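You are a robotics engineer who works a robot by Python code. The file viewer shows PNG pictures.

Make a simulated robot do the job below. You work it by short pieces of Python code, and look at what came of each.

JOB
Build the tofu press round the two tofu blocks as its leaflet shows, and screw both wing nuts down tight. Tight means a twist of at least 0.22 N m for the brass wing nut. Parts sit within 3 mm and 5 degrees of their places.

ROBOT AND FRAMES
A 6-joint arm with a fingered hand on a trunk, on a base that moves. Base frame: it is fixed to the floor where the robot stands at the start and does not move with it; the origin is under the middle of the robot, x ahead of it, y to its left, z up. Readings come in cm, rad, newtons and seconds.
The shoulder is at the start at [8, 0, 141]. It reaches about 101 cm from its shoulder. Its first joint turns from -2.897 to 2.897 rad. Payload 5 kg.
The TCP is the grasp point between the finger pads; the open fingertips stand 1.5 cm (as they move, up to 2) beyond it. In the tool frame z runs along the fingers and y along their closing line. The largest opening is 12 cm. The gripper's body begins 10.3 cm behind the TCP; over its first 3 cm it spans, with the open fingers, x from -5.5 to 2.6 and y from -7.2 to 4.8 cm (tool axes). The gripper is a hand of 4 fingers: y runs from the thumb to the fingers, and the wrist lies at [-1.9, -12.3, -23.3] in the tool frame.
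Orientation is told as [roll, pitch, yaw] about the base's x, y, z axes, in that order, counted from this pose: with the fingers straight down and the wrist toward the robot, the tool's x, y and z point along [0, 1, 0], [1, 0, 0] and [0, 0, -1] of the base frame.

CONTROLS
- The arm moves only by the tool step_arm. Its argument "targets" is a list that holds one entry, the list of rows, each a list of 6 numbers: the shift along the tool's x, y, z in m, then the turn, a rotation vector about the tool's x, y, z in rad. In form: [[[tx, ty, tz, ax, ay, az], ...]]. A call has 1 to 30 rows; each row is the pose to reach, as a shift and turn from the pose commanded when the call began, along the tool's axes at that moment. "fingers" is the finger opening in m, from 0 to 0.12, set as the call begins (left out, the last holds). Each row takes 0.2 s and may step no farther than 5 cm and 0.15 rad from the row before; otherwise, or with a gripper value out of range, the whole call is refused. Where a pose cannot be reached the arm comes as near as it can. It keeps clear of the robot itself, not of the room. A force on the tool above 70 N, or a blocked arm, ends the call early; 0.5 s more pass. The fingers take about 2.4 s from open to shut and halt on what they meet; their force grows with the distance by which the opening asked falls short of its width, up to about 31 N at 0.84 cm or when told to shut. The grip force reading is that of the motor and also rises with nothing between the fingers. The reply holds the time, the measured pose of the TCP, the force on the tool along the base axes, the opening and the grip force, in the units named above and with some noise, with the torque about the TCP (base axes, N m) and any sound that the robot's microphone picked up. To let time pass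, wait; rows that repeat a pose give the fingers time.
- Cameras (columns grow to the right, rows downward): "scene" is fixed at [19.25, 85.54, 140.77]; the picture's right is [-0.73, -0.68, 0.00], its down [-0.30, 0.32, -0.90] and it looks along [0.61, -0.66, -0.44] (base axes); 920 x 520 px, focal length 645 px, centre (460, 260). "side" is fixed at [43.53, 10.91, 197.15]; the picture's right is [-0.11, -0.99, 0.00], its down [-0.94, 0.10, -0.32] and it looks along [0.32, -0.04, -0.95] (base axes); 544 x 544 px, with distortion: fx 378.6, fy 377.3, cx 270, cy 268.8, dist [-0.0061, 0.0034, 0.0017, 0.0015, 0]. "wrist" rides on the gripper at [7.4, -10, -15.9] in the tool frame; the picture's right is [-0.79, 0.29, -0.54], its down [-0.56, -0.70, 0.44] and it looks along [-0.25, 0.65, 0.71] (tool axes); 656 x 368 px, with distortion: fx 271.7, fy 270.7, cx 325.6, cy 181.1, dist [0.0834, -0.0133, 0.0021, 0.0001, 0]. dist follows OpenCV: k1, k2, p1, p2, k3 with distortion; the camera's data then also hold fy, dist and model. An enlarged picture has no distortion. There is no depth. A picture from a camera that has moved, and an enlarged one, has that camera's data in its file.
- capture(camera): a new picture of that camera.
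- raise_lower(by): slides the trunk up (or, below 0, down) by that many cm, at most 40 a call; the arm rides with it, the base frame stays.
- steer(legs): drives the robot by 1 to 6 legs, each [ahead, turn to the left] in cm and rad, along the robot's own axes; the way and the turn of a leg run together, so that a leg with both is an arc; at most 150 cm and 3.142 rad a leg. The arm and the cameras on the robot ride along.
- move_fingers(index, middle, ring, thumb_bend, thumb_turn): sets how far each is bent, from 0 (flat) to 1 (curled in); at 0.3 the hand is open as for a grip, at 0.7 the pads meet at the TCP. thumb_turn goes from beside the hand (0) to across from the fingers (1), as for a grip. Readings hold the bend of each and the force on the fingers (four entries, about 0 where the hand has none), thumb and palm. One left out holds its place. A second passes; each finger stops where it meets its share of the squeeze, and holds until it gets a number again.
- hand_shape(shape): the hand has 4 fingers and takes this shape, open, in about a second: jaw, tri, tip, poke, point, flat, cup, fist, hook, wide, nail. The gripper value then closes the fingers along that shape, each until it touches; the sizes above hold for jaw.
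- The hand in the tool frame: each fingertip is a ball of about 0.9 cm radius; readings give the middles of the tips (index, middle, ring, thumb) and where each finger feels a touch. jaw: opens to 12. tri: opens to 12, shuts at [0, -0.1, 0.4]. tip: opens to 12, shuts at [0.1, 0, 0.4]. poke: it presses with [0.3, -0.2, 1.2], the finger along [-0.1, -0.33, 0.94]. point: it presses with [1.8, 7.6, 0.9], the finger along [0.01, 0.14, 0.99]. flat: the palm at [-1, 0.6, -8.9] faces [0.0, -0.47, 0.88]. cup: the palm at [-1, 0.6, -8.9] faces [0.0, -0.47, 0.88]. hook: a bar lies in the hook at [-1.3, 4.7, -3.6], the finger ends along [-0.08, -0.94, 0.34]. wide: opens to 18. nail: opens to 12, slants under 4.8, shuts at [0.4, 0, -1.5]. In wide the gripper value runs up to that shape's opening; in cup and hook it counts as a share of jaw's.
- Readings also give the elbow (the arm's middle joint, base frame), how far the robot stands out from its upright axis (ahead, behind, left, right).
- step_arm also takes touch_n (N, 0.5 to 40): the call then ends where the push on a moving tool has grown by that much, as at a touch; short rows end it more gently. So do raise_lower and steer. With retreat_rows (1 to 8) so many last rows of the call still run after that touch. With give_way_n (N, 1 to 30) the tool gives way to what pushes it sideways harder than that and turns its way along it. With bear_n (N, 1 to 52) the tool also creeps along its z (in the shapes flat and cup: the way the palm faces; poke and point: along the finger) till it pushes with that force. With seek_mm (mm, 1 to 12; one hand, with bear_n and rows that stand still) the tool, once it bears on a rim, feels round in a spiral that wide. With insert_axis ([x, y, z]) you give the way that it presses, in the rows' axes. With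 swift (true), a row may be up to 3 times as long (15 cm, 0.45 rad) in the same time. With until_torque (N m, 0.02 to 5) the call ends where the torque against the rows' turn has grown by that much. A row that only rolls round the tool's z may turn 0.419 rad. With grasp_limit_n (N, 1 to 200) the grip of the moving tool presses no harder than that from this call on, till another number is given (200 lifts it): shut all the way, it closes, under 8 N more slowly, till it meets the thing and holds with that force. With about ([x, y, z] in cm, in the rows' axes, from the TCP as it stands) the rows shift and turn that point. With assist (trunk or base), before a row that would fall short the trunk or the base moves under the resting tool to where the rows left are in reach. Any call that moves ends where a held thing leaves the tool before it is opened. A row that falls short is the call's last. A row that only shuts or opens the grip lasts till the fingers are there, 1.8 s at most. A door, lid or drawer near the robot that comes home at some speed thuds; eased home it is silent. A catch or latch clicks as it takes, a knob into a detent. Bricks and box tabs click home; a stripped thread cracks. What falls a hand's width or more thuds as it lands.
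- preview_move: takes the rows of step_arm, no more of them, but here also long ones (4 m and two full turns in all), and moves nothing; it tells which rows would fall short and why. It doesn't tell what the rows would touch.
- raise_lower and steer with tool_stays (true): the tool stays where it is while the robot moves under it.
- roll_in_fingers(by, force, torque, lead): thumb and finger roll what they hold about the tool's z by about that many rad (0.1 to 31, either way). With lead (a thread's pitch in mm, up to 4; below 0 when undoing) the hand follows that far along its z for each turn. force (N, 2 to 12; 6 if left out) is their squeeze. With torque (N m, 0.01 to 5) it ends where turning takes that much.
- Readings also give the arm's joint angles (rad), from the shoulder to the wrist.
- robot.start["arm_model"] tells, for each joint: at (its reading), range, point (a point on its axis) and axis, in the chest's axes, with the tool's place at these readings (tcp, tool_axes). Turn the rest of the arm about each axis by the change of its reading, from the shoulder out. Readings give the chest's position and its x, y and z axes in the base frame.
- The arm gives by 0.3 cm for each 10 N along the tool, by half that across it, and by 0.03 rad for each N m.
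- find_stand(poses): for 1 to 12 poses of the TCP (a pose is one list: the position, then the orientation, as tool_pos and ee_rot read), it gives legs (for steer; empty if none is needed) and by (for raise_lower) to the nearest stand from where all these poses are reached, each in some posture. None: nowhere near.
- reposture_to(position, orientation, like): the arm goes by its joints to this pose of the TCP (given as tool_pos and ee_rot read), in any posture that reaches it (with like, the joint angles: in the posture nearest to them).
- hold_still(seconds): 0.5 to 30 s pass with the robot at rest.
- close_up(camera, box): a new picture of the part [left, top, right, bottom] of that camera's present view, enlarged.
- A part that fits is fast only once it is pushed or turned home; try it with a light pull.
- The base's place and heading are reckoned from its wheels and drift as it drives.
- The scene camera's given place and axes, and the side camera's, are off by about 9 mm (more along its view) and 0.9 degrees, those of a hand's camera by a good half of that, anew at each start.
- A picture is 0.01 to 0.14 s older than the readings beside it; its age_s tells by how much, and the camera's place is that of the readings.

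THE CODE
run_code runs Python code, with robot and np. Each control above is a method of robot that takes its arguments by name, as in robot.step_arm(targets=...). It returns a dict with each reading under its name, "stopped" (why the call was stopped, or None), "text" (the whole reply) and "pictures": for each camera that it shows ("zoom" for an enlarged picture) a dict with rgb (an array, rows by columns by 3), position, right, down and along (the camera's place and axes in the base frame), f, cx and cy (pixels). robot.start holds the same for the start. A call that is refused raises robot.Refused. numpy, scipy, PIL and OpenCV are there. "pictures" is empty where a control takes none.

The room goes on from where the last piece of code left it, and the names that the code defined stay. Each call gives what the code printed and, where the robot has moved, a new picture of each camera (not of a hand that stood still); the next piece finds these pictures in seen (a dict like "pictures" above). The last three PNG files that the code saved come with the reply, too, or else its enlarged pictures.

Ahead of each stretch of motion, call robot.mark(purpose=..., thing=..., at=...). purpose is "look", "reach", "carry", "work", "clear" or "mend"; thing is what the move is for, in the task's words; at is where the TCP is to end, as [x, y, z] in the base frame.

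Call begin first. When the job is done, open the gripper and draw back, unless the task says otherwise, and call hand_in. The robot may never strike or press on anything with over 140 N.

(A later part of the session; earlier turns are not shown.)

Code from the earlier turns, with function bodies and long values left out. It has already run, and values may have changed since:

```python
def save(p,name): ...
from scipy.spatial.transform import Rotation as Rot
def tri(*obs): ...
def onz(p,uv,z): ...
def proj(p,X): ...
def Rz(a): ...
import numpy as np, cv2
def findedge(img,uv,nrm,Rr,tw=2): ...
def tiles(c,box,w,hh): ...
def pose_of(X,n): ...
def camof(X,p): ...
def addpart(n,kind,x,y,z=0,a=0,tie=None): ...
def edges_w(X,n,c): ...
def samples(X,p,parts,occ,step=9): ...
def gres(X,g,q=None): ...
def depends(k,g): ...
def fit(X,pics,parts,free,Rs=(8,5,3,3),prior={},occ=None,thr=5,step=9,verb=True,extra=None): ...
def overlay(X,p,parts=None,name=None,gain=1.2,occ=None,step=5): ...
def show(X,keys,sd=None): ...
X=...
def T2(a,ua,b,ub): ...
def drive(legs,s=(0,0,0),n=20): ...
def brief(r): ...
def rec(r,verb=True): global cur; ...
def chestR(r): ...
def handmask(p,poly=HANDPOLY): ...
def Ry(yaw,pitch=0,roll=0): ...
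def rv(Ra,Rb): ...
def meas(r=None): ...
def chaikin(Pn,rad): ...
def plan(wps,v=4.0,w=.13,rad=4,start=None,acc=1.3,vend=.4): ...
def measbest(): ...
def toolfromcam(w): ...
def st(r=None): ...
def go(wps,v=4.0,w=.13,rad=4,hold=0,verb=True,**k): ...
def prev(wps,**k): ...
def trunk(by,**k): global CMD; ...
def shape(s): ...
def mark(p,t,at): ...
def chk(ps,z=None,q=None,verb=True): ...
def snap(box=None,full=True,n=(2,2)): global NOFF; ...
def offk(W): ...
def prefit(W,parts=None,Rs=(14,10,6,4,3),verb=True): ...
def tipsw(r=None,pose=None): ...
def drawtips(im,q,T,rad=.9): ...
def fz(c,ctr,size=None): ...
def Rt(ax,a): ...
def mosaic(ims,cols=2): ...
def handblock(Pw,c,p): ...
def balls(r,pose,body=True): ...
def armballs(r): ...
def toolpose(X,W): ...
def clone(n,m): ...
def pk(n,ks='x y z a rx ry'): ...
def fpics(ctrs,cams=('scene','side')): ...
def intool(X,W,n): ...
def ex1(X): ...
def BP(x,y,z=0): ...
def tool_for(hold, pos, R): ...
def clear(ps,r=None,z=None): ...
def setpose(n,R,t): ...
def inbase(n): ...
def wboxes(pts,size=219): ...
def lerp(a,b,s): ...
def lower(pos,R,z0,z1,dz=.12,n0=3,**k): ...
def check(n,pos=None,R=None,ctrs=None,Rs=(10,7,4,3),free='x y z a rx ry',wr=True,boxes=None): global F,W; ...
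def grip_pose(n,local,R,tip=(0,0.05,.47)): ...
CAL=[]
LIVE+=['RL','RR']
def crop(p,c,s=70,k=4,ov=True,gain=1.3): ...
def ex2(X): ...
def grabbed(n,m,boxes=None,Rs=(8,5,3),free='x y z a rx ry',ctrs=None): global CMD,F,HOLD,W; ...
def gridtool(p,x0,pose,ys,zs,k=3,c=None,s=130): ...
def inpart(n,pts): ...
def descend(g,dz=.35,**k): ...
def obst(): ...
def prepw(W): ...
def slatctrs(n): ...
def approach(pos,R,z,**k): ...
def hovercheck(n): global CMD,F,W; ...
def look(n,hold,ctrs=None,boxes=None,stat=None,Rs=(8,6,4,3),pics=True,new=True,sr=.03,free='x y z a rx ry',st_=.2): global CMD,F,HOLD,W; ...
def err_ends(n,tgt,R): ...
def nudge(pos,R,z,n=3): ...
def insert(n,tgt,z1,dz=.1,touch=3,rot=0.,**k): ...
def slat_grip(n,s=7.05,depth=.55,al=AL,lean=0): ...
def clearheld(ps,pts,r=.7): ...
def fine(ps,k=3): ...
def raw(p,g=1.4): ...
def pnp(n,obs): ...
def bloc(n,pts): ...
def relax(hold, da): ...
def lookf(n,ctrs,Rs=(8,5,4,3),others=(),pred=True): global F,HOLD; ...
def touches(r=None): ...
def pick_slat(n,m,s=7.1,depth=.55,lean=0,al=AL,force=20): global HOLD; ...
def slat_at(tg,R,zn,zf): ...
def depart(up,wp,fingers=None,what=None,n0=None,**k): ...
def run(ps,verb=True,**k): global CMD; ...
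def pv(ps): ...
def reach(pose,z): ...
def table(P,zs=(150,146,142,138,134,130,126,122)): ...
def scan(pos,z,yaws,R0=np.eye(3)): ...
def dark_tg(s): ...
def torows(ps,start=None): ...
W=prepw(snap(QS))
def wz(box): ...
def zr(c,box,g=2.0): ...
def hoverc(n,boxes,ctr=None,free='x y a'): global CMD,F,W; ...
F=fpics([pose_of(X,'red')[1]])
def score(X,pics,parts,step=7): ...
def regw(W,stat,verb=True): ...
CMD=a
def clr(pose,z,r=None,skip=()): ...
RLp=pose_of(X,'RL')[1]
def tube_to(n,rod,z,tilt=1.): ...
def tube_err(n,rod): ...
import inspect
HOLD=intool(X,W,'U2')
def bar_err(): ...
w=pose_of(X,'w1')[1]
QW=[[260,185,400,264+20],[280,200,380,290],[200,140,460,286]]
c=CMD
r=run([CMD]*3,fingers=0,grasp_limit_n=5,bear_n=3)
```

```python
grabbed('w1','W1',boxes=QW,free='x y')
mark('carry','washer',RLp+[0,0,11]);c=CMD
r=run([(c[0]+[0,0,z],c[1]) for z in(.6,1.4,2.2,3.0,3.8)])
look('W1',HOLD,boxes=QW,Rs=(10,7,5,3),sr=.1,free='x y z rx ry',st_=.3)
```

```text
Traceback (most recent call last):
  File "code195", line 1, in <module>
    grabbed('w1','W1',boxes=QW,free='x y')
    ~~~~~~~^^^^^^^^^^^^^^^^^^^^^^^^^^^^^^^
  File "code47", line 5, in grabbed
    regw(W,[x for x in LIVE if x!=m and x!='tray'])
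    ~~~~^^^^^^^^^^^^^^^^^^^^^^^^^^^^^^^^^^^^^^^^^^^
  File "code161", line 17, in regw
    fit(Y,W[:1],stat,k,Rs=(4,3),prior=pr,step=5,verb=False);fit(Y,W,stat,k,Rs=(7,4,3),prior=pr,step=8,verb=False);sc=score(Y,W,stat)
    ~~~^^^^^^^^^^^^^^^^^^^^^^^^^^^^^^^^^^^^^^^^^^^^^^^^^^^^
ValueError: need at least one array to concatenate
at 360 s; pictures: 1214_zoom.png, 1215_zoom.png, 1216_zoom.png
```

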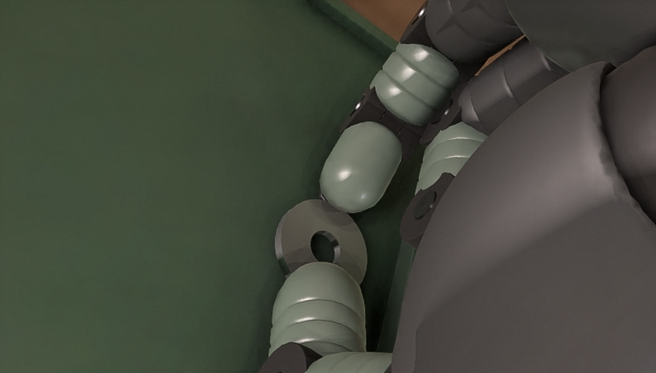

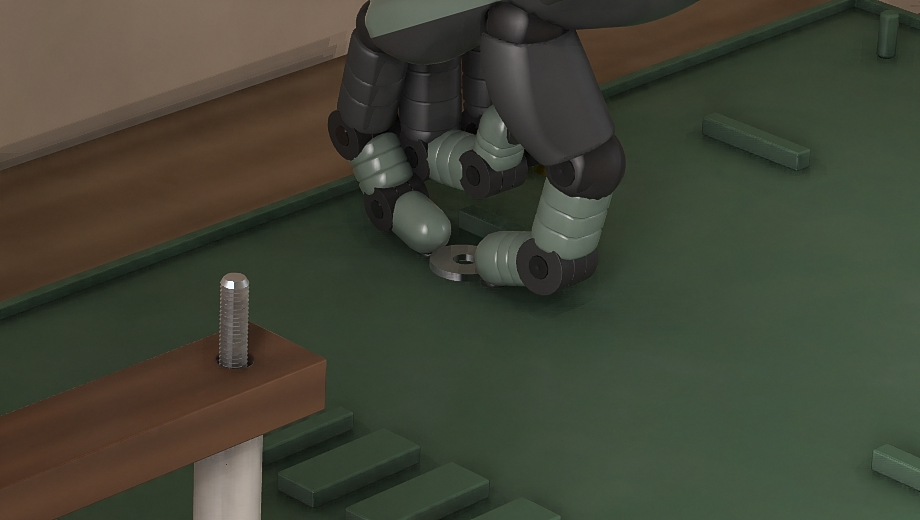

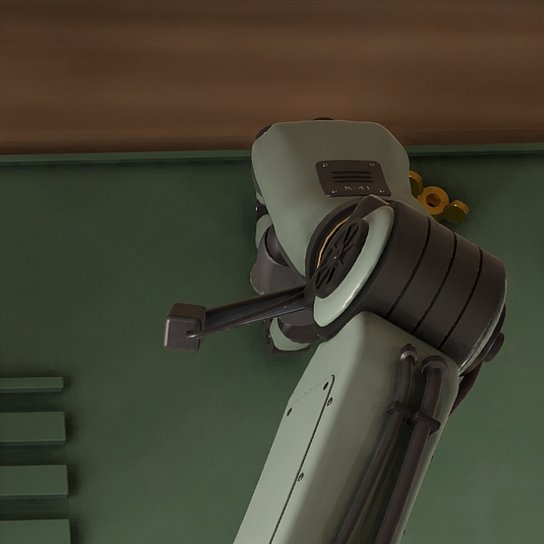

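```python
def holdw(n,boxes,free='x y z rx ry',Rs=(10,7,5,3),hold=None,sr=.1,st_=.15):
    global W,HOLD
    hold=hold or HOLD
    W=prepw(snap(boxes));X.update({k:0. for k in offk(W)});tp=toolpose(X,W)
    setpose(n,tp[1]@hold[1],tp[0]+tp[1]@hold[0])
    sd=fit(X,W[1:],[n],pk(n,free),Rs=Rs,prior={x:(X[x],st_ if i<3 else sr) for i,x in enumerate(pk(n))},step=5)
    HOLD=intool(X,W,n);print('hold',HOLD[0],'axis in tool',HOLD[1][:,2],'shift',HOLD[0]-hold[0],'sd',np.array(list(sd.values())))
    save(mosaic([overlay(X,p,step=10) for p in W[1:]]),'c.png')
print(LIVE)
Rn,tn=pose_of(X,'W1');h0=(CMD[1].T@(tn-CMD[0]),CMD[1].T@Rn);h0[0][2]=-.57;print(h0[0])
QW=[[275,195,385,280],[200,140,460,286]]
holdw('W1',QW,free='x y z',hold=h0,st_=.1)
mark('carry','washer',RLp+[0,0,11]);c=CMD
r=run([(c[0]+[0,0,z],c[1]) for z in(.6,1.4,2.2,3.0,3.8)])
holdw('W1',QW)
save(robot.close_up(camera='scene',box=[470,205,570,262])['pictures']['zoom']['rgb'],'a.png')
```

```text
['base', 'G', 'RB', 'L', 'A1', 'A2', 'B1', 'B2', 'C1', 'C2', 'T1', 'T2', 'D1', 'D2', 'BAR', 'tray', 'U2', 'U1', 'W1', 'w2', 'n1', 'n2', 'RL', 'RR']
[ 0.318 -0.156 -0.57 ]
n 68 med 0.63 inl 0.9
hold [ 0.308 -0.146 -0.596] axis in tool [ 0.003  0.001 -1.   ] shift [-0.01   0.011 -0.026] sd [0.046 0.034 0.072]
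stop None t 361.5 pos [98.45, -16.42, 83.86] rot [0.002, 0.0, -0.118] F [0.2, -1.2, -1.6] M [-0.01, 0.02, 0.01] w 1.67 grip 5.1 [4.3, 0.1, 0.1, 0.1, 4.3, 0.0] 
  tips [[0.49, 1.64, -1.45], [-1.09, -0.29, -6.66], [-3.33, -0.61, -7.63], [0.19, -2.05, -1.59]] q [0.417, 0.504, 0.0, 1.107, 0.281, -1.023, -0.475] trunk 143.45 ['touch: [[-0.02, 1.01, -0.66], -, -, [-0.17, -1.42, -0.57]]', "joints allow a turn about the tool's z of: [1.745, -0.698]"]
n 122 med 0.5 inl 0.95
hold [ 0.262 -0.079 -0.649] axis in tool [ 0.036  0.028 -0.999] shift [-0.047  0.066 -0.053] sd [0.068 0.05  0.105 0.022 0.026]
at 362 s; pictures: scene, wrist, side, c.png, a.png
```

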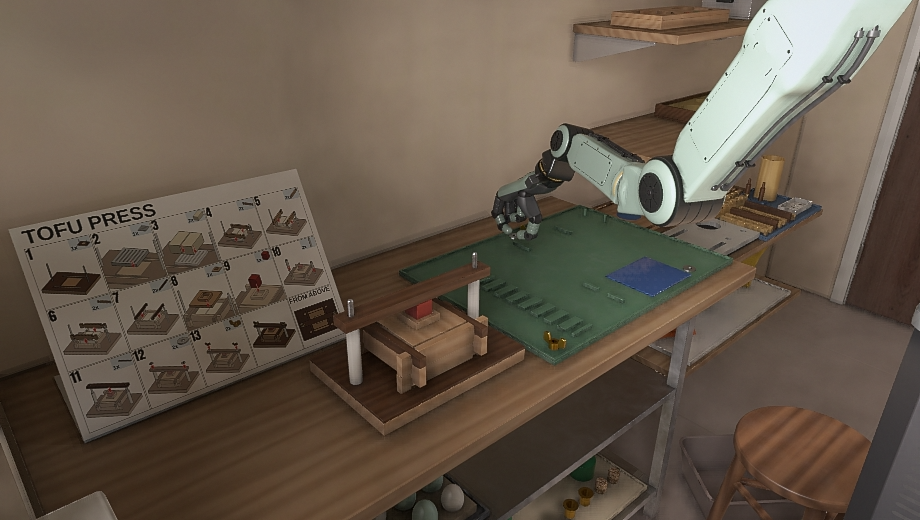

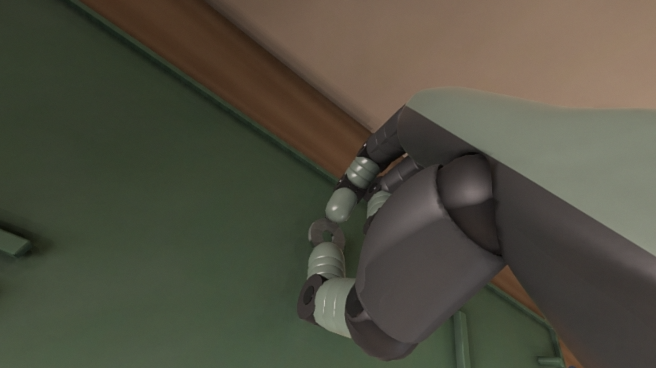

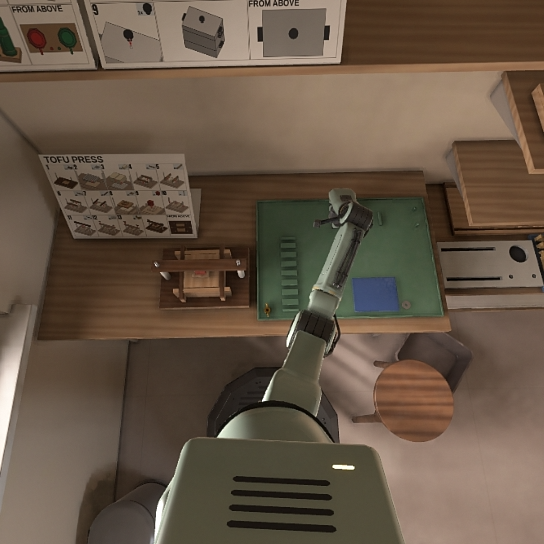

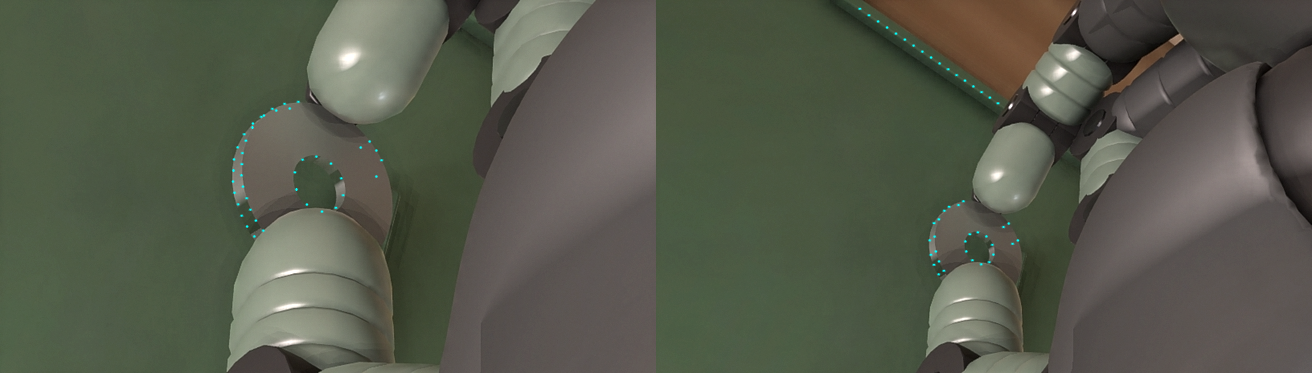

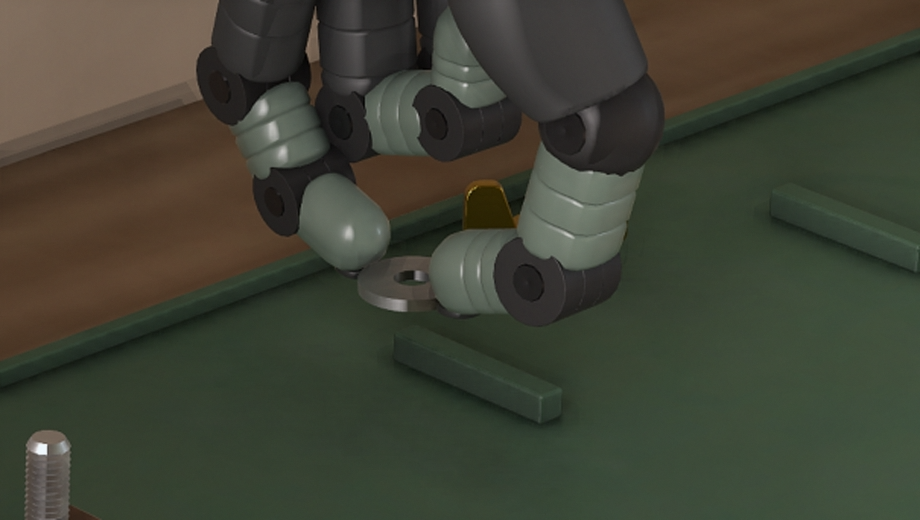

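```python
def at_rod(rod,z,yaw=None,tilt=1.):
    Rt_=CMD[1] if yaw is None else Ry(yaw)
    Rn=Rt_@HOLD[1];v=np.cross(Rn[:,2],[0,0,1.]);Rc=Rot.from_rotvec(v*tilt).as_matrix()@Rt_
    return (rod+[0,0,z]-Rc@HOLD[0],Rc)
hov=at_rod(RLp,X['rodH']+1.0,yaw=.45,tilt=0);c=CMD
wps=[(c[0]+[-1,3,7],c[1]),(np.array([91,15,100.5]),Ry(.15)),(hov[0]+[0,0,3],hov[1]),hov]
ps=plan(wps,v=3.6,rad=3,acc=.9,vend=.3);print(len(ps));clear(ps[:-4]);t=pv(ps);assert 'every row' in t
run(ps)
QW2=[[275,195,385,280],[130,245,349,368],[200,140,460,286]]
look('W1',HOLD,boxes=QW2,ctrs=[RLp+[0,0,14]],Rs=(10,7,5,3),sr=.05,free='x y z rx ry',st_=.15);tube_err('W1',RLp)
```

```text
23
clear {'RL': (4.4, 0)}
every row is in reach
fingertips at the last pose, as now bent (base frame): [[85.7, 40.5, 98.3], [84.6, 38.2, 103.6], [85.3, 36.1, 104.5], [82.4, 38.6, 98.5]]
stop None t 366.5 pos [84.28, 39.33, 96.9] rot [-0.001, 0.005, 0.446] F [0.5, -0.7, -0.3] M [-0.02, -0.03, 0.02] w 1.64 grip 5.4 [3.9, 0.0, 0.1, 0.0, 3.8, 0.1] 
  tips [[0.4, 1.6, -1.37], [-1.09, -0.29, -6.66], [-3.33, -0.61, -7.63], [0.3, -2.1, -1.49]] q [-0.606, 0.223, 0.0, 1.937, -0.035, -1.52, 0.049] trunk 143.45 ['touch: [[-0.09, 0.95, -0.68], -, -, [-0.22, -1.38, -0.6]]', "joints allow a turn about the tool's z of: [1.396, -1.571]"]
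n 1431 med 0.4 inl 0.95
o92.0=0.140  o92.1=0.046  o92.2=0.145  o92.3=-0.001  o92.4=-0.001  o92.5=0.000
tool [84.228 39.399 96.932] [-0.002  0.005  0.445] cmd [84.15  39.143 97.129] [0.   0.   0.45]
hold shift [ 0.051 -0.076 -0.064] [-0.041 -0.023  0.   ]
first [-0.046 12.105 14.744] [-0.074  0.013  0.658]
in base [-0.045 12.1   14.741] [-0.075  0.015  0.658] sd [0.025 0.014 0.023 0.018 0.014]
fixed only: d [ 0.057 -0.046 -0.04 ] 0.0 sd [0.108 0.079 0.073 0.021 0.021]
foot [-0.008  0.274 14.741] axis [-0.028  0.071]
at 367 s; pictures: scene, wrist, side, a.png, c.png
```

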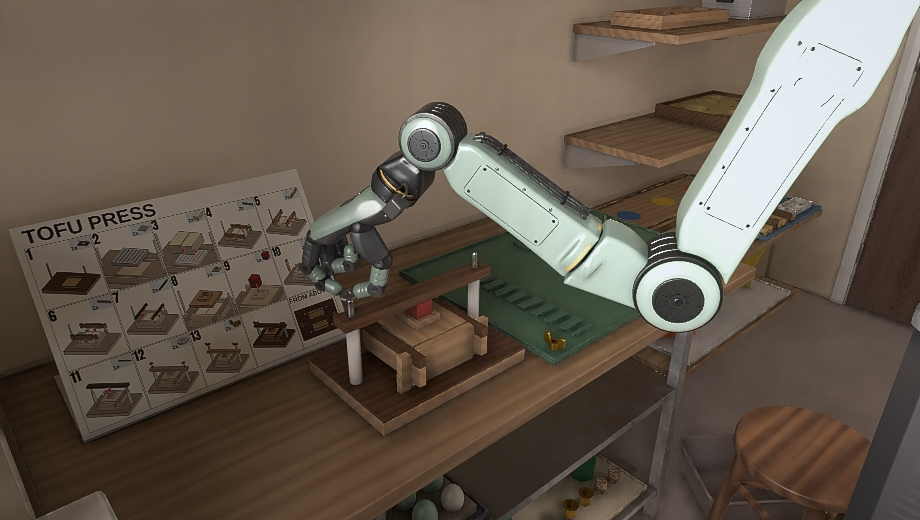

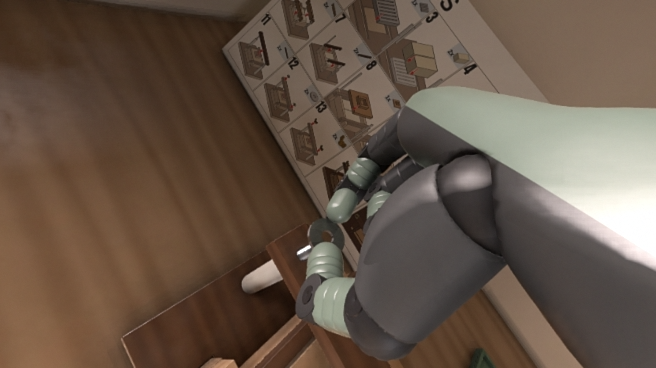

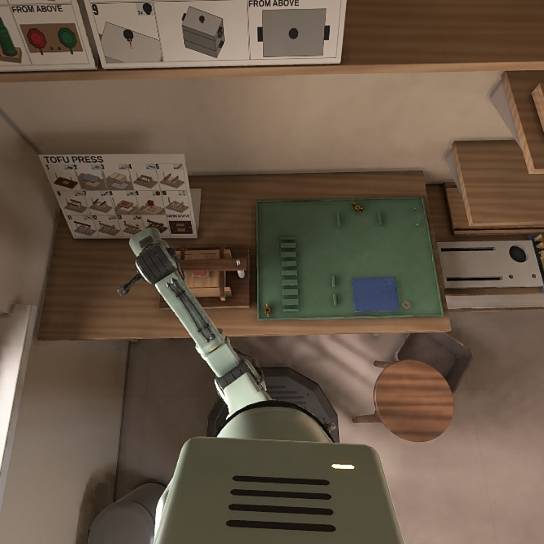

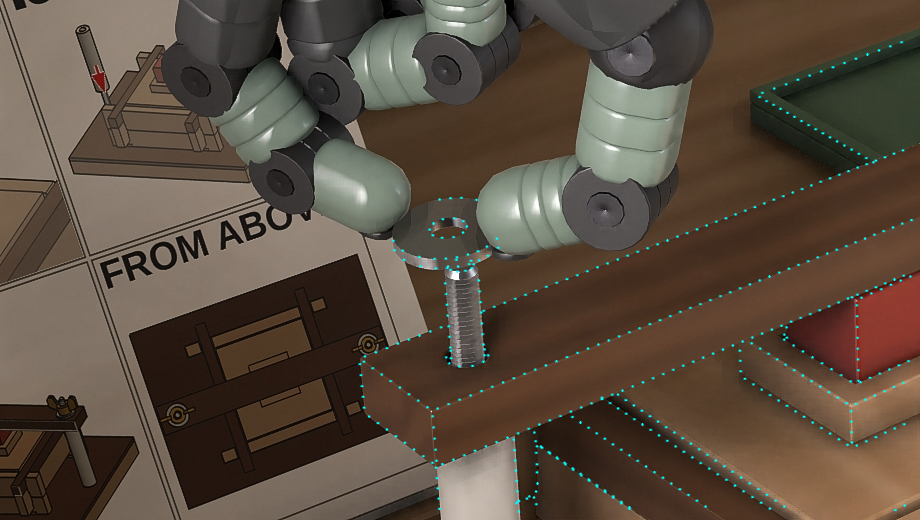

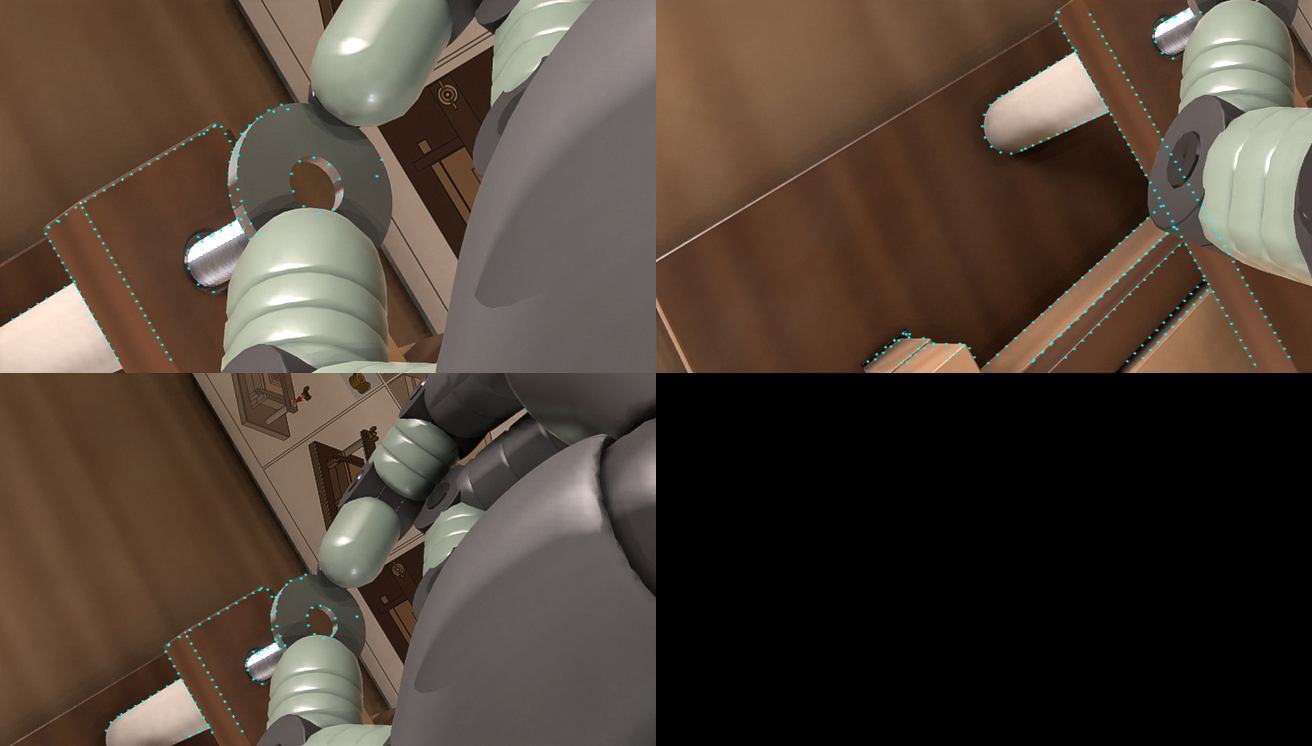

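```python
a=at_rod(RLp,X['rodH']+.28,tilt=.8)
ps=plan([(a[0]+[0,0,.25],a[1]),a],v=.3,w=.025,rad=.1,acc=.3,vend=.15);print(len(ps))
run(ps)
look('W1',HOLD,boxes=QW2,ctrs=[RLp+[0,0,14]],Rs=(7,5,3),sr=.05,free='x y z rx ry',st_=.15);tube_err('W1',RLp)
```

```text
4
stop None t 367.6 pos [84.26, 39.09, 96.24] rot [0.057, 0.002, 0.447] F [0.5, 0.1, 0.1] M [-0.03, 0.02, 0.02] w 1.64 grip 4.6 [3.8, 0.1, 0.0, 0.1, 3.9, 0.1] 
  tips [[0.4, 1.6, -1.37], [-1.09, -0.29, -6.66], [-3.33, -0.61, -7.63], [0.3, -2.1, -1.49]] q [-0.569, 0.209, 0.0, 1.929, 0.033, -1.494, 0.047] trunk 143.45 ['touch: [[-0.08, 0.99, -0.66], -, -, [-0.18, -1.44, -0.63]]', "joints allow a turn about the tool's z of: [1.396, -1.745]"]
n 1327 med 0.38 inl 0.95
o93.0=-0.021  o93.1=0.116  o93.2=0.068  o93.3=-0.001  o93.4=-0.001  o93.5=0.000
tool [84.278 39.104 96.325] [0.054 0.001 0.446] cmd [84.221 39.167 96.328] [0.059 0.001 0.445]
hold shift [ 0.002 -0.002  0.001] [-0.005 -0.007 -0.   ]
first [ 0.057 11.775 14.145] [-0.026 -0.004  0.66 ]
in base [ 0.048 11.775 14.15 ] [-0.025 -0.003  0.66 ] sd [0.024 0.013 0.022 0.018 0.015]
fixed only: d [-0.025  0.001  0.01 ] 0.0 sd [0.108 0.082 0.073 0.022 0.02 ]
foot [ 0.054 -0.058 14.15 ] axis [-0.016  0.02 ]
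at 368 s; pictures: scene, wrist, side, a.png, c.png
```

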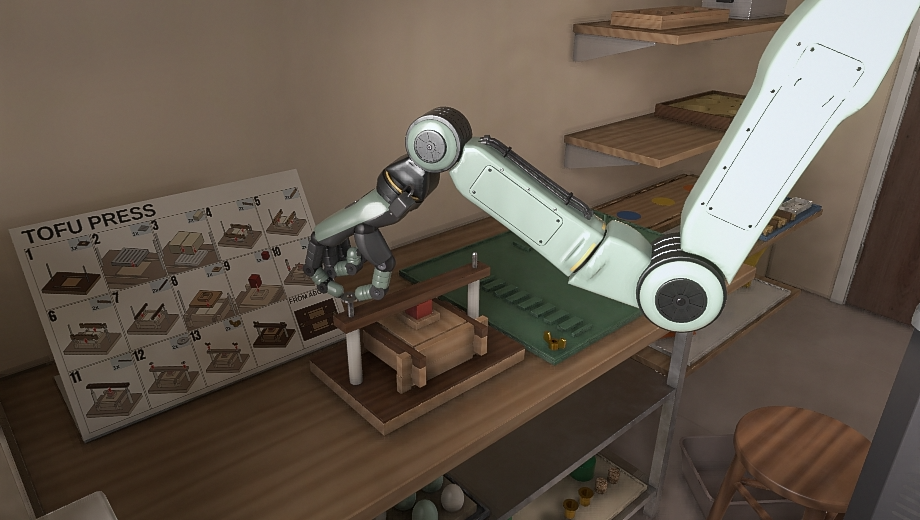

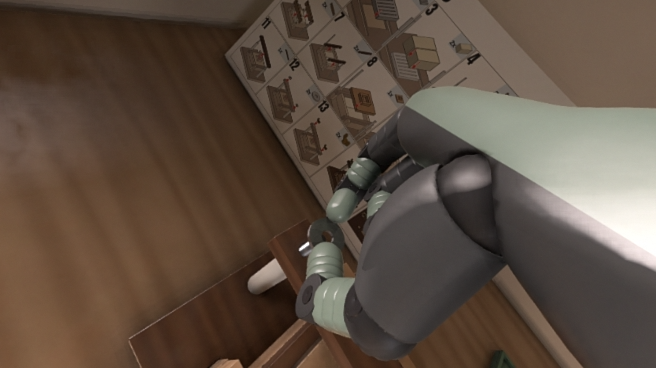

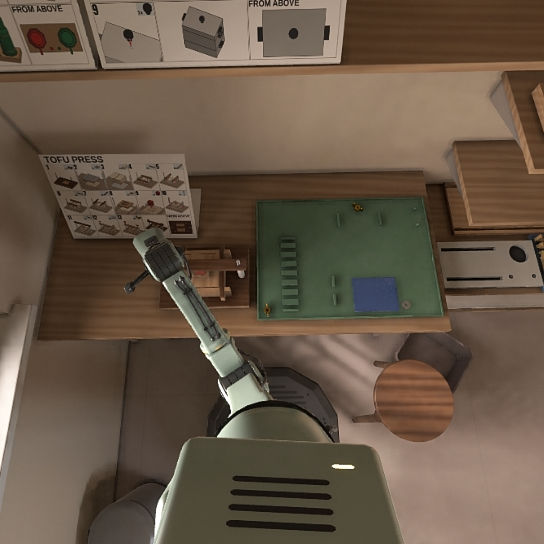

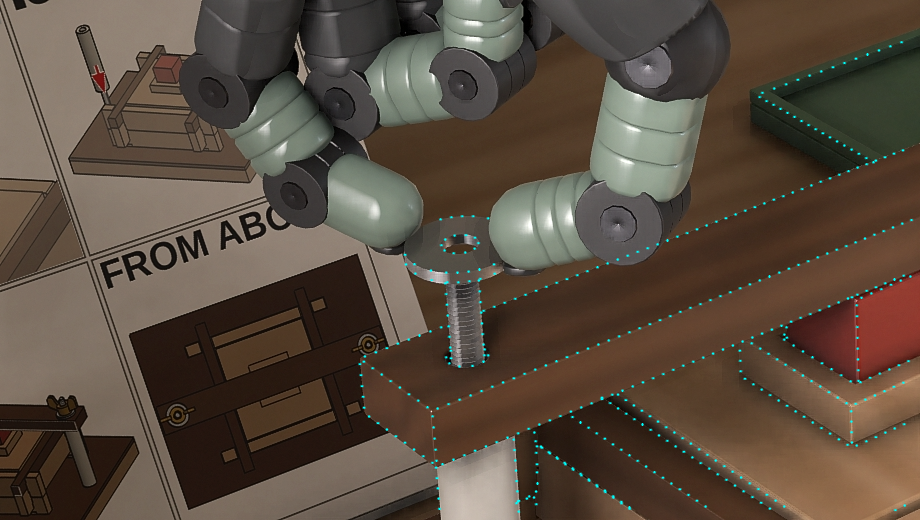

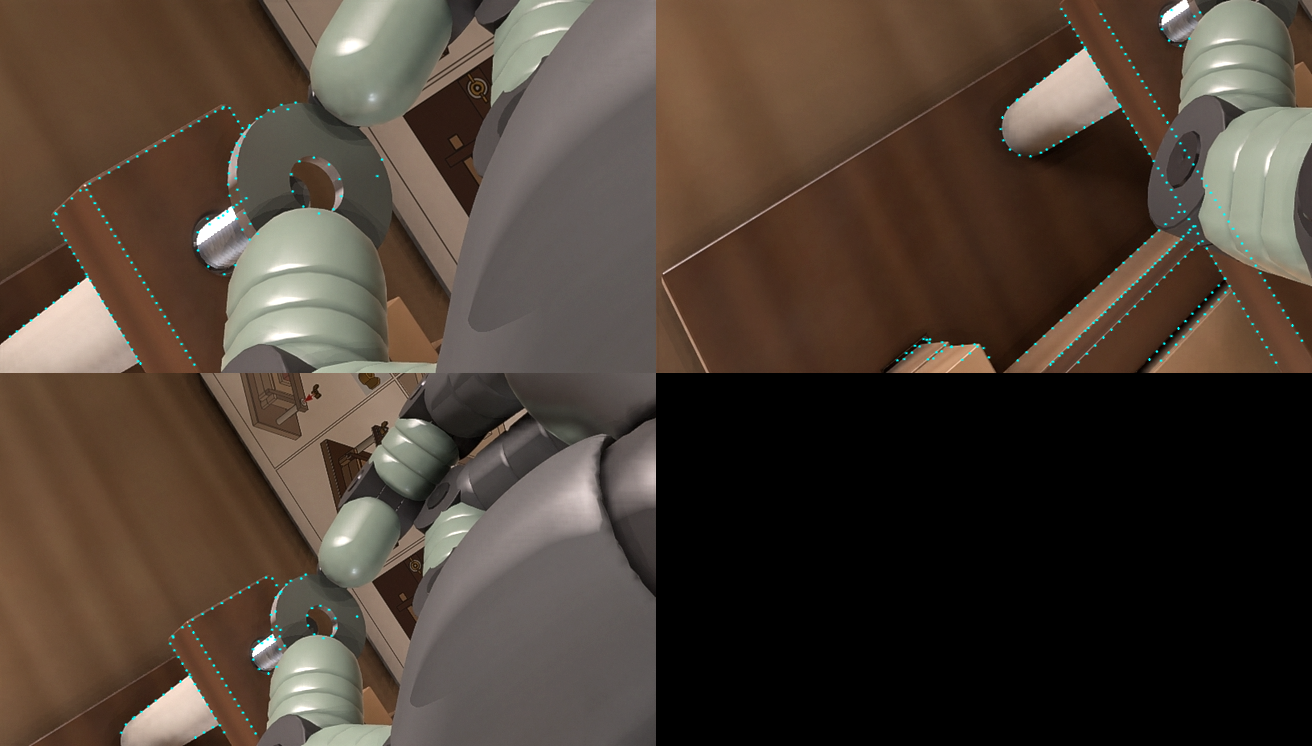

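```python
zs=[14.06,13.95,13.84,13.72,13.58,13.4,13.1,12.7,12.3,11.95,11.7,11.55,11.42,11.3]
ps=[at_rod(RLp,z,tilt=.5) for z in zs]
r=run(ps,touch_n=2.5)
look('W1',HOLD,boxes=QW2,ctrs=[RLp+[0,0,12]],Rs=(7,5,3),sr=.05,free='x y z rx ry',st_=.15);tube_err('W1',RLp)
```

```text
stop stopped in row 14: the force on the tool changed by as much as was asked; the commanded pose now lies on the row's line, as far along as the tool got t 371.2 pos [84.26, 39.26, 93.53] rot [0.072, 0.002, 0.447] F [0.2, -0.3, 0.3] M [0.01, 0.01, 0.0] w 1.68 grip 5.6 [4.2, 0.1, 0.0, 0.0, 4.3, 0.0] 
  tips [[0.4, 1.6, -1.37], [-1.09, -0.29, -6.66], [-3.33, -0.61, -7.63], [0.3, -2.1, -1.49]] q [-0.565, 0.182, 0.0, 1.88, 0.047, -1.417, 0.049] trunk 143.45 ['touch: [[-0.1, 0.94, -0.77], -, -, [-0.18, -1.4, -0.57]]', "joints allow a turn about the tool's z of: [1.396, -1.92]", "stopped in row 14: the force on the tool changed by as much as was asked; the commanded pose now lies on the row's line, as far along as the tool got"]
n 1411 med 0.36 inl 0.96
o94.0=-0.051  o94.1=0.109  o94.2=0.051  o94.3=0.000  o94.4=0.000  o94.5=0.000
tool [84.163 39.263 93.671] [0.072 0.001 0.446] cmd [84.214 39.155 93.62 ] [0.071 0.001 0.446]
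hold shift [-0.014  0.028  0.035] [ 0.018  0.005 -0.   ]
first [-0.039 11.917 11.459] [ 0.009 -0.003  0.659]
in base [-0.046 11.916 11.464] [ 0.01  -0.001  0.659] sd [0.024 0.011 0.027 0.02  0.02 ]
fixed only: d [-0.039  0.022  0.024] 0.0 sd [0.108 0.082 0.077 0.025 0.025]
foot [-0.027  0.091 11.464] axis [ 0.004 -0.009]
at 371 s; pictures: scene, wrist, side, a.png, c.png
```

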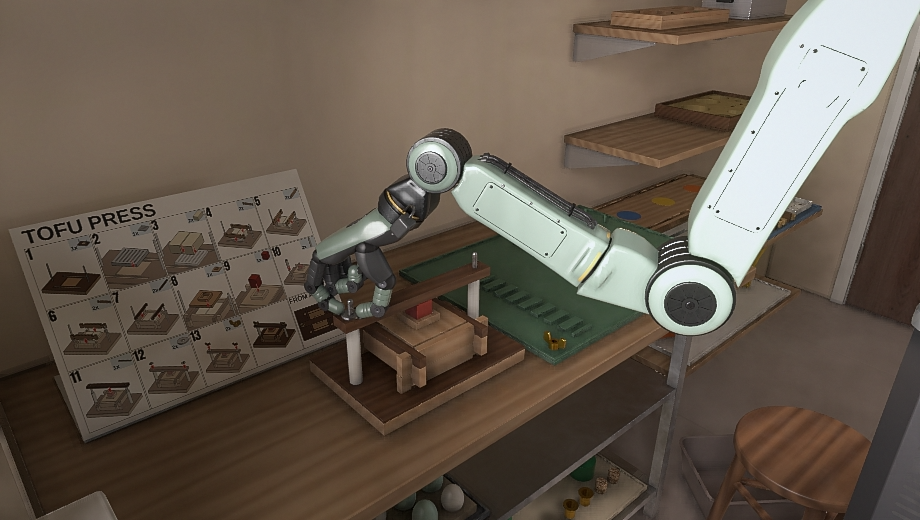

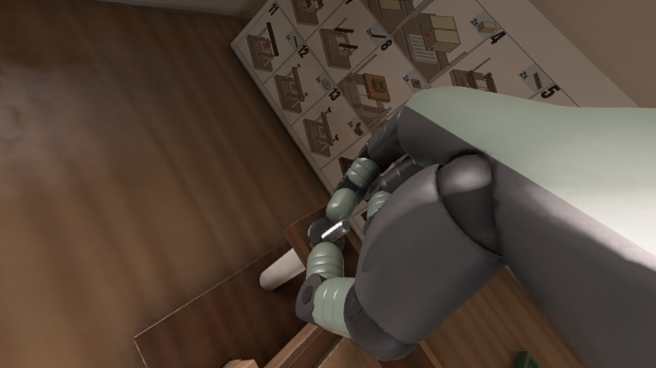

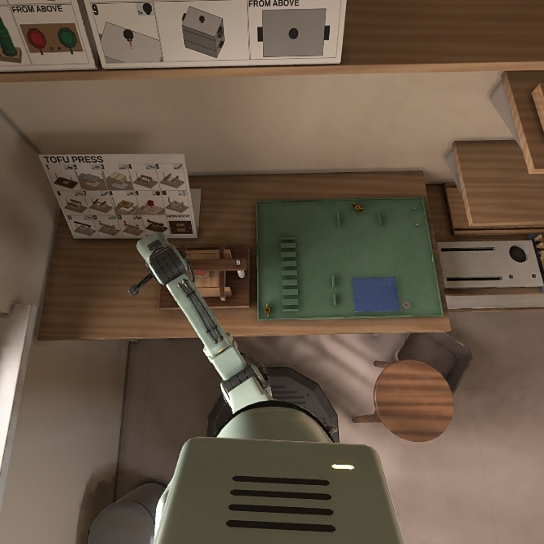

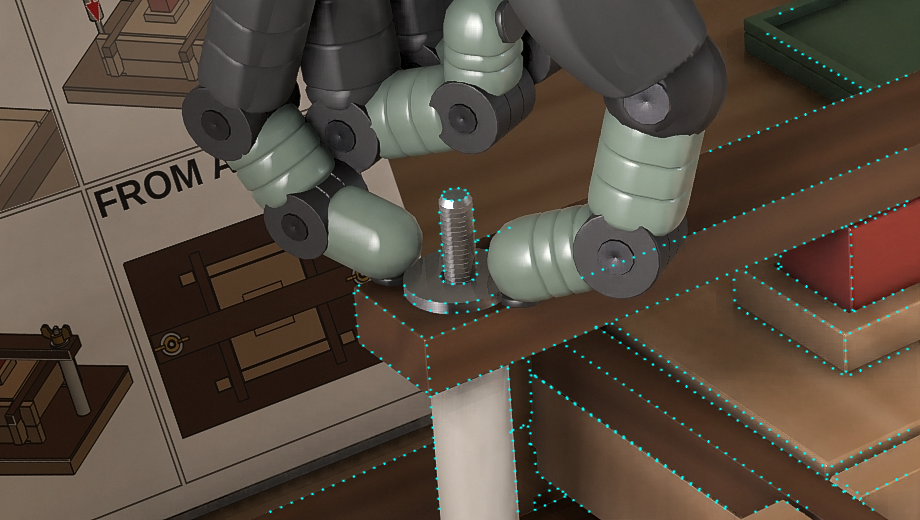

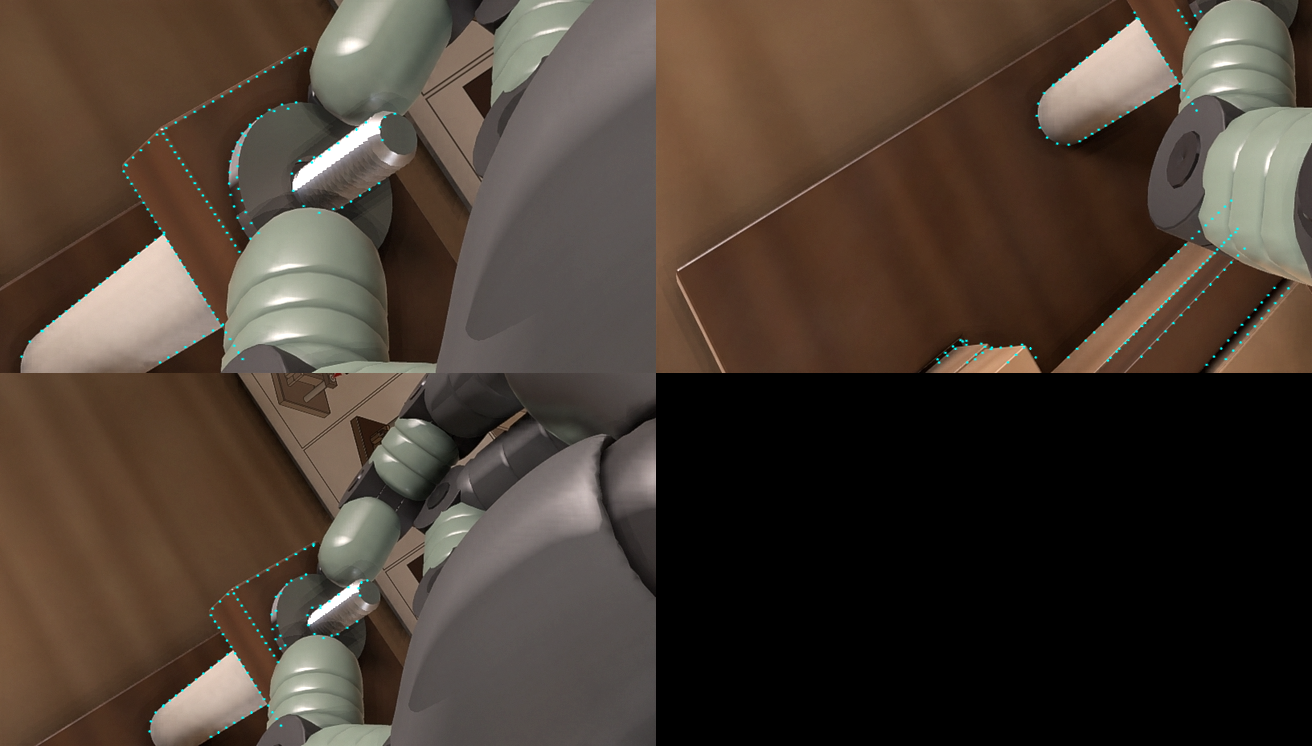

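```python
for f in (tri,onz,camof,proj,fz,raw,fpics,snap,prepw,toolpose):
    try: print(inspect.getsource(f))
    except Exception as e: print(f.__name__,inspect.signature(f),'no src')
print({k:round(float(v),3) for k,v in X.items() if k.lower().startswith('tray') or k.lower().startswith('tr')})
w=pose_of(X,'w2')[1]
A=fz('scene',w,12);B=fz('side',w,14)
save(overlay(X,A,step=10,gain=1.4),'a.png');save(overlay(X,B,step=10,gain=1.4),'b.png')
```

```text
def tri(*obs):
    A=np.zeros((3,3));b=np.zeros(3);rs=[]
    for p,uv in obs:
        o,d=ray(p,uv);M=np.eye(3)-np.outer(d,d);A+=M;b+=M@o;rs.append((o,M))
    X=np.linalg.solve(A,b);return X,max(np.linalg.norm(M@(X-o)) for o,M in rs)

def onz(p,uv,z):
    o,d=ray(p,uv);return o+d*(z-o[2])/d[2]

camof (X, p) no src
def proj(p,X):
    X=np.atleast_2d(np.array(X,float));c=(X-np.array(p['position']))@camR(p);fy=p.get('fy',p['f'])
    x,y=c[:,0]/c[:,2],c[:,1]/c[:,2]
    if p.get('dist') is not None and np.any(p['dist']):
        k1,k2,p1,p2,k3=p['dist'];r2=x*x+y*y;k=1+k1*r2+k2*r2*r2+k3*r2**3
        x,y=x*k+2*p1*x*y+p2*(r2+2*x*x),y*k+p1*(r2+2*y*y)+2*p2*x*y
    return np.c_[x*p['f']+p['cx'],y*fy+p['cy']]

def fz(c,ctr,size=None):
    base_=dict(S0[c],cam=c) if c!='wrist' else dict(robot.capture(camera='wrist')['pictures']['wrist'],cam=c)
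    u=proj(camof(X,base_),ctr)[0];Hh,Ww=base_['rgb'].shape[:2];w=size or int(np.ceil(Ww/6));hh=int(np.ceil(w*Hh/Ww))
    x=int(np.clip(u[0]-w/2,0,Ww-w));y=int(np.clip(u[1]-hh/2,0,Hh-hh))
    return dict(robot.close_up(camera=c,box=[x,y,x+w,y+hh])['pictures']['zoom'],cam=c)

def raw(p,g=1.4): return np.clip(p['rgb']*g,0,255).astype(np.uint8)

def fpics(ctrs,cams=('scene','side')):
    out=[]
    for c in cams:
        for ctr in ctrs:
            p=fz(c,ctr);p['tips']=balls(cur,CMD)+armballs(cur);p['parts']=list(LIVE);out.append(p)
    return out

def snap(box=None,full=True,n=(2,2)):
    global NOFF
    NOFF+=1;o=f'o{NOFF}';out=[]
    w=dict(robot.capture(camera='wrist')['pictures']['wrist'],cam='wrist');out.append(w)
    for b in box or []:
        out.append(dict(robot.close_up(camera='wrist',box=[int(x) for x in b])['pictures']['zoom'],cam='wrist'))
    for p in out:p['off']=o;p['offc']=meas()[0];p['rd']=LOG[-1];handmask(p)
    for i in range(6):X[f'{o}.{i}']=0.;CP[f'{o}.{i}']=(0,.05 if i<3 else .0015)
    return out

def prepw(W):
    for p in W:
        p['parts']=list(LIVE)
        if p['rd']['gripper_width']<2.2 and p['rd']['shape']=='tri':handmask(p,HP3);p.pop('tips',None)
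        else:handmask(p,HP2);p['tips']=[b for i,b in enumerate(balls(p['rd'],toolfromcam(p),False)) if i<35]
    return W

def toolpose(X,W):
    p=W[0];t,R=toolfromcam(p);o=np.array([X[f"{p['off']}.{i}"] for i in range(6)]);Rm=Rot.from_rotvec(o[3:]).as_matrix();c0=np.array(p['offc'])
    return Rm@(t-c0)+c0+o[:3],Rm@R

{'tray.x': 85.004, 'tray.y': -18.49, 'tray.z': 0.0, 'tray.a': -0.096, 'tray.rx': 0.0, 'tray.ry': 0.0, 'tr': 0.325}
at 371 s; pictures: a.png, b.png
```

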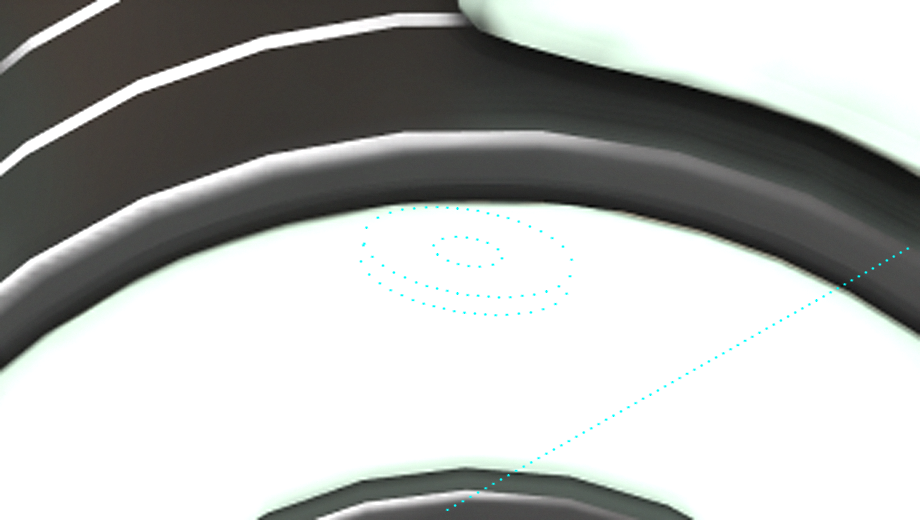

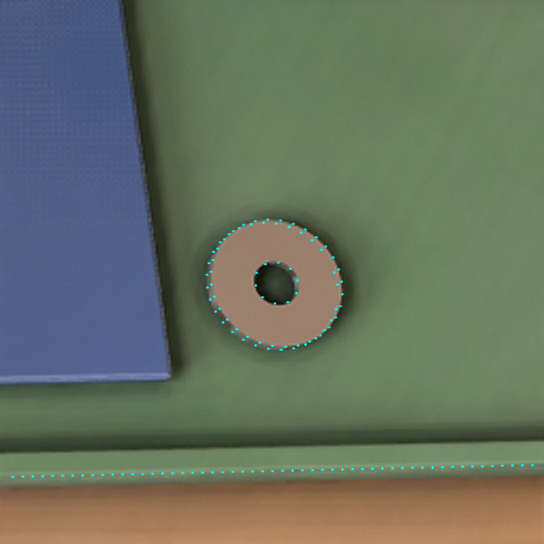

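```python
Bc=camof(X,B);Rtr=Rz(X['tray.a']);z0=w[2]
for nm,uv,dz in(('rim in',(275,446),.41),('rim out',(275,470),.41),('mat corner',(167,374),.15),('mat edge',(122,0),.15)):
    print(nm,Rtr.T@(onz(Bc,uv,z0+dz)-w))
Fs=camof(X,F[0]);W2=camof(X,W[2]);W1c=camof(X,W[1])
k,e=tri((Fs,(616,257)),(W2,(1184-656,160)));print('knuckle disc in tool',CMD[1].T@(k-CMD[0]),e, 'R',42/Fs['f']*np.linalg.norm(k-np.array(Fs['position'])))
Z=fz('scene',k+[1,.5,0],56);save(raw(Z,1.5),'a.png')
Z2=dict(robot.close_up(camera='wrist',box=[270,240,400,368])['pictures']['zoom'],cam='wrist');save(raw(Z2,1.3),'b.png')
print(len(CAL))
```

```text
rim in [-3.345  0.548  0.41 ]
rim out [-3.827  0.614  0.41 ]
mat corner [-1.783  2.411  0.15 ]
mat edge [6.009 2.301 0.15 ]
knuckle disc in tool [ 1.076 -4.587 -2.556] 0.01684939659191956 R 0.9818215934624756
17
at 371 s; pictures: a.png, b.png
```

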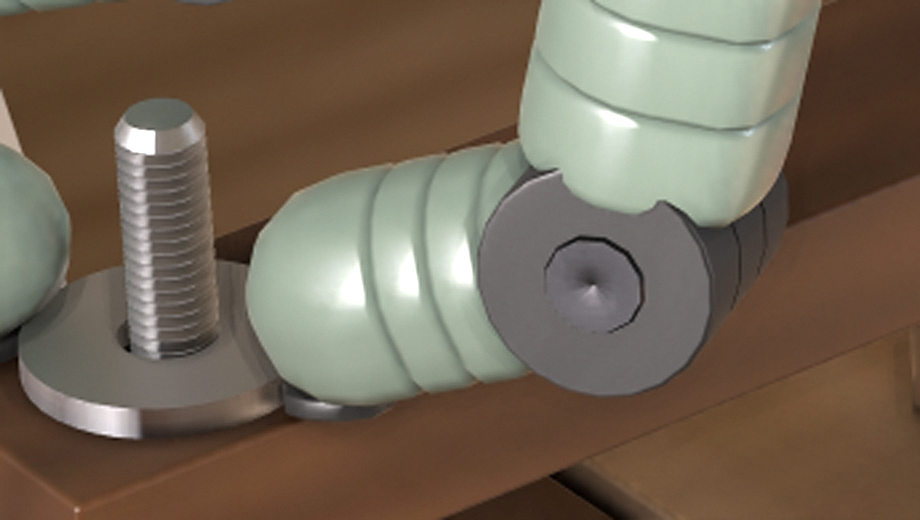

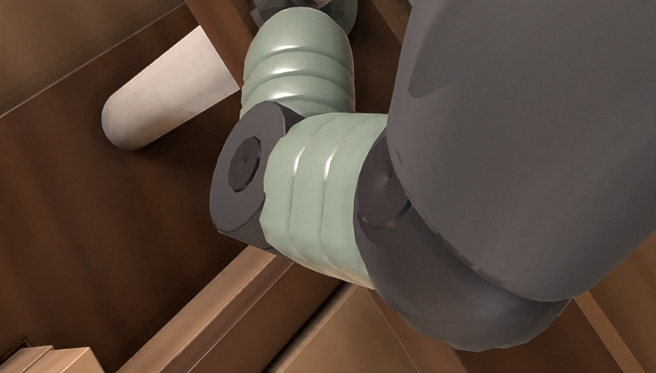

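```python
R=Ry(.5);c=CMD
g2=(w+[0,0,-.57]-R@np.array([.33,-.06,0]),R);print(g2[0])
wps=[(c[0]+[0,0,6.5],c[1]),(np.array([80,10,100.5]),Ry(.4)),(np.array([72,-20,95.]),Ry(.45)),(g2[0]+[0,0,8],R),(g2[0]+[0,0,2],R)]
ps=plan(wps,v=4.5,rad=2.5);print(len(ps));chk(ps+[g2]);clear(ps[5:]);t=pv(ps+[g2])
for p in ps[:6]:print(p[0])
```

```text
[ 66.642 -34.92   80.412]
24
rows 25 maxerr 0.01 qmin [-0.57  0.06  0.95  0.04 -1.89 -1.73] qmax [ 1.11  0.54  2.26  0.68 -1.45  0.06] maxdq 0.15 elbow low [ 42.   9. 103.] elbow end [ 45. -11. 110.]
clear {'RR': (4.0, 0)}
every row is in reach
fingertips at the last pose, as now bent (base frame): [[68.1, -34.0, 81.8], [67.1, -36.2, 87.1], [67.9, -38.3, 88.0], [64.9, -35.8, 82.0]]
[84.163 39.263 94.988]
[84.163 39.263 97.576]
[ 83.852  37.083 100.175]
[ 83.225  32.672 100.245]
[ 82.598  28.261 100.295]
[ 81.97   23.85  100.344]
at 371 s; pictures: scene, wrist, side
```

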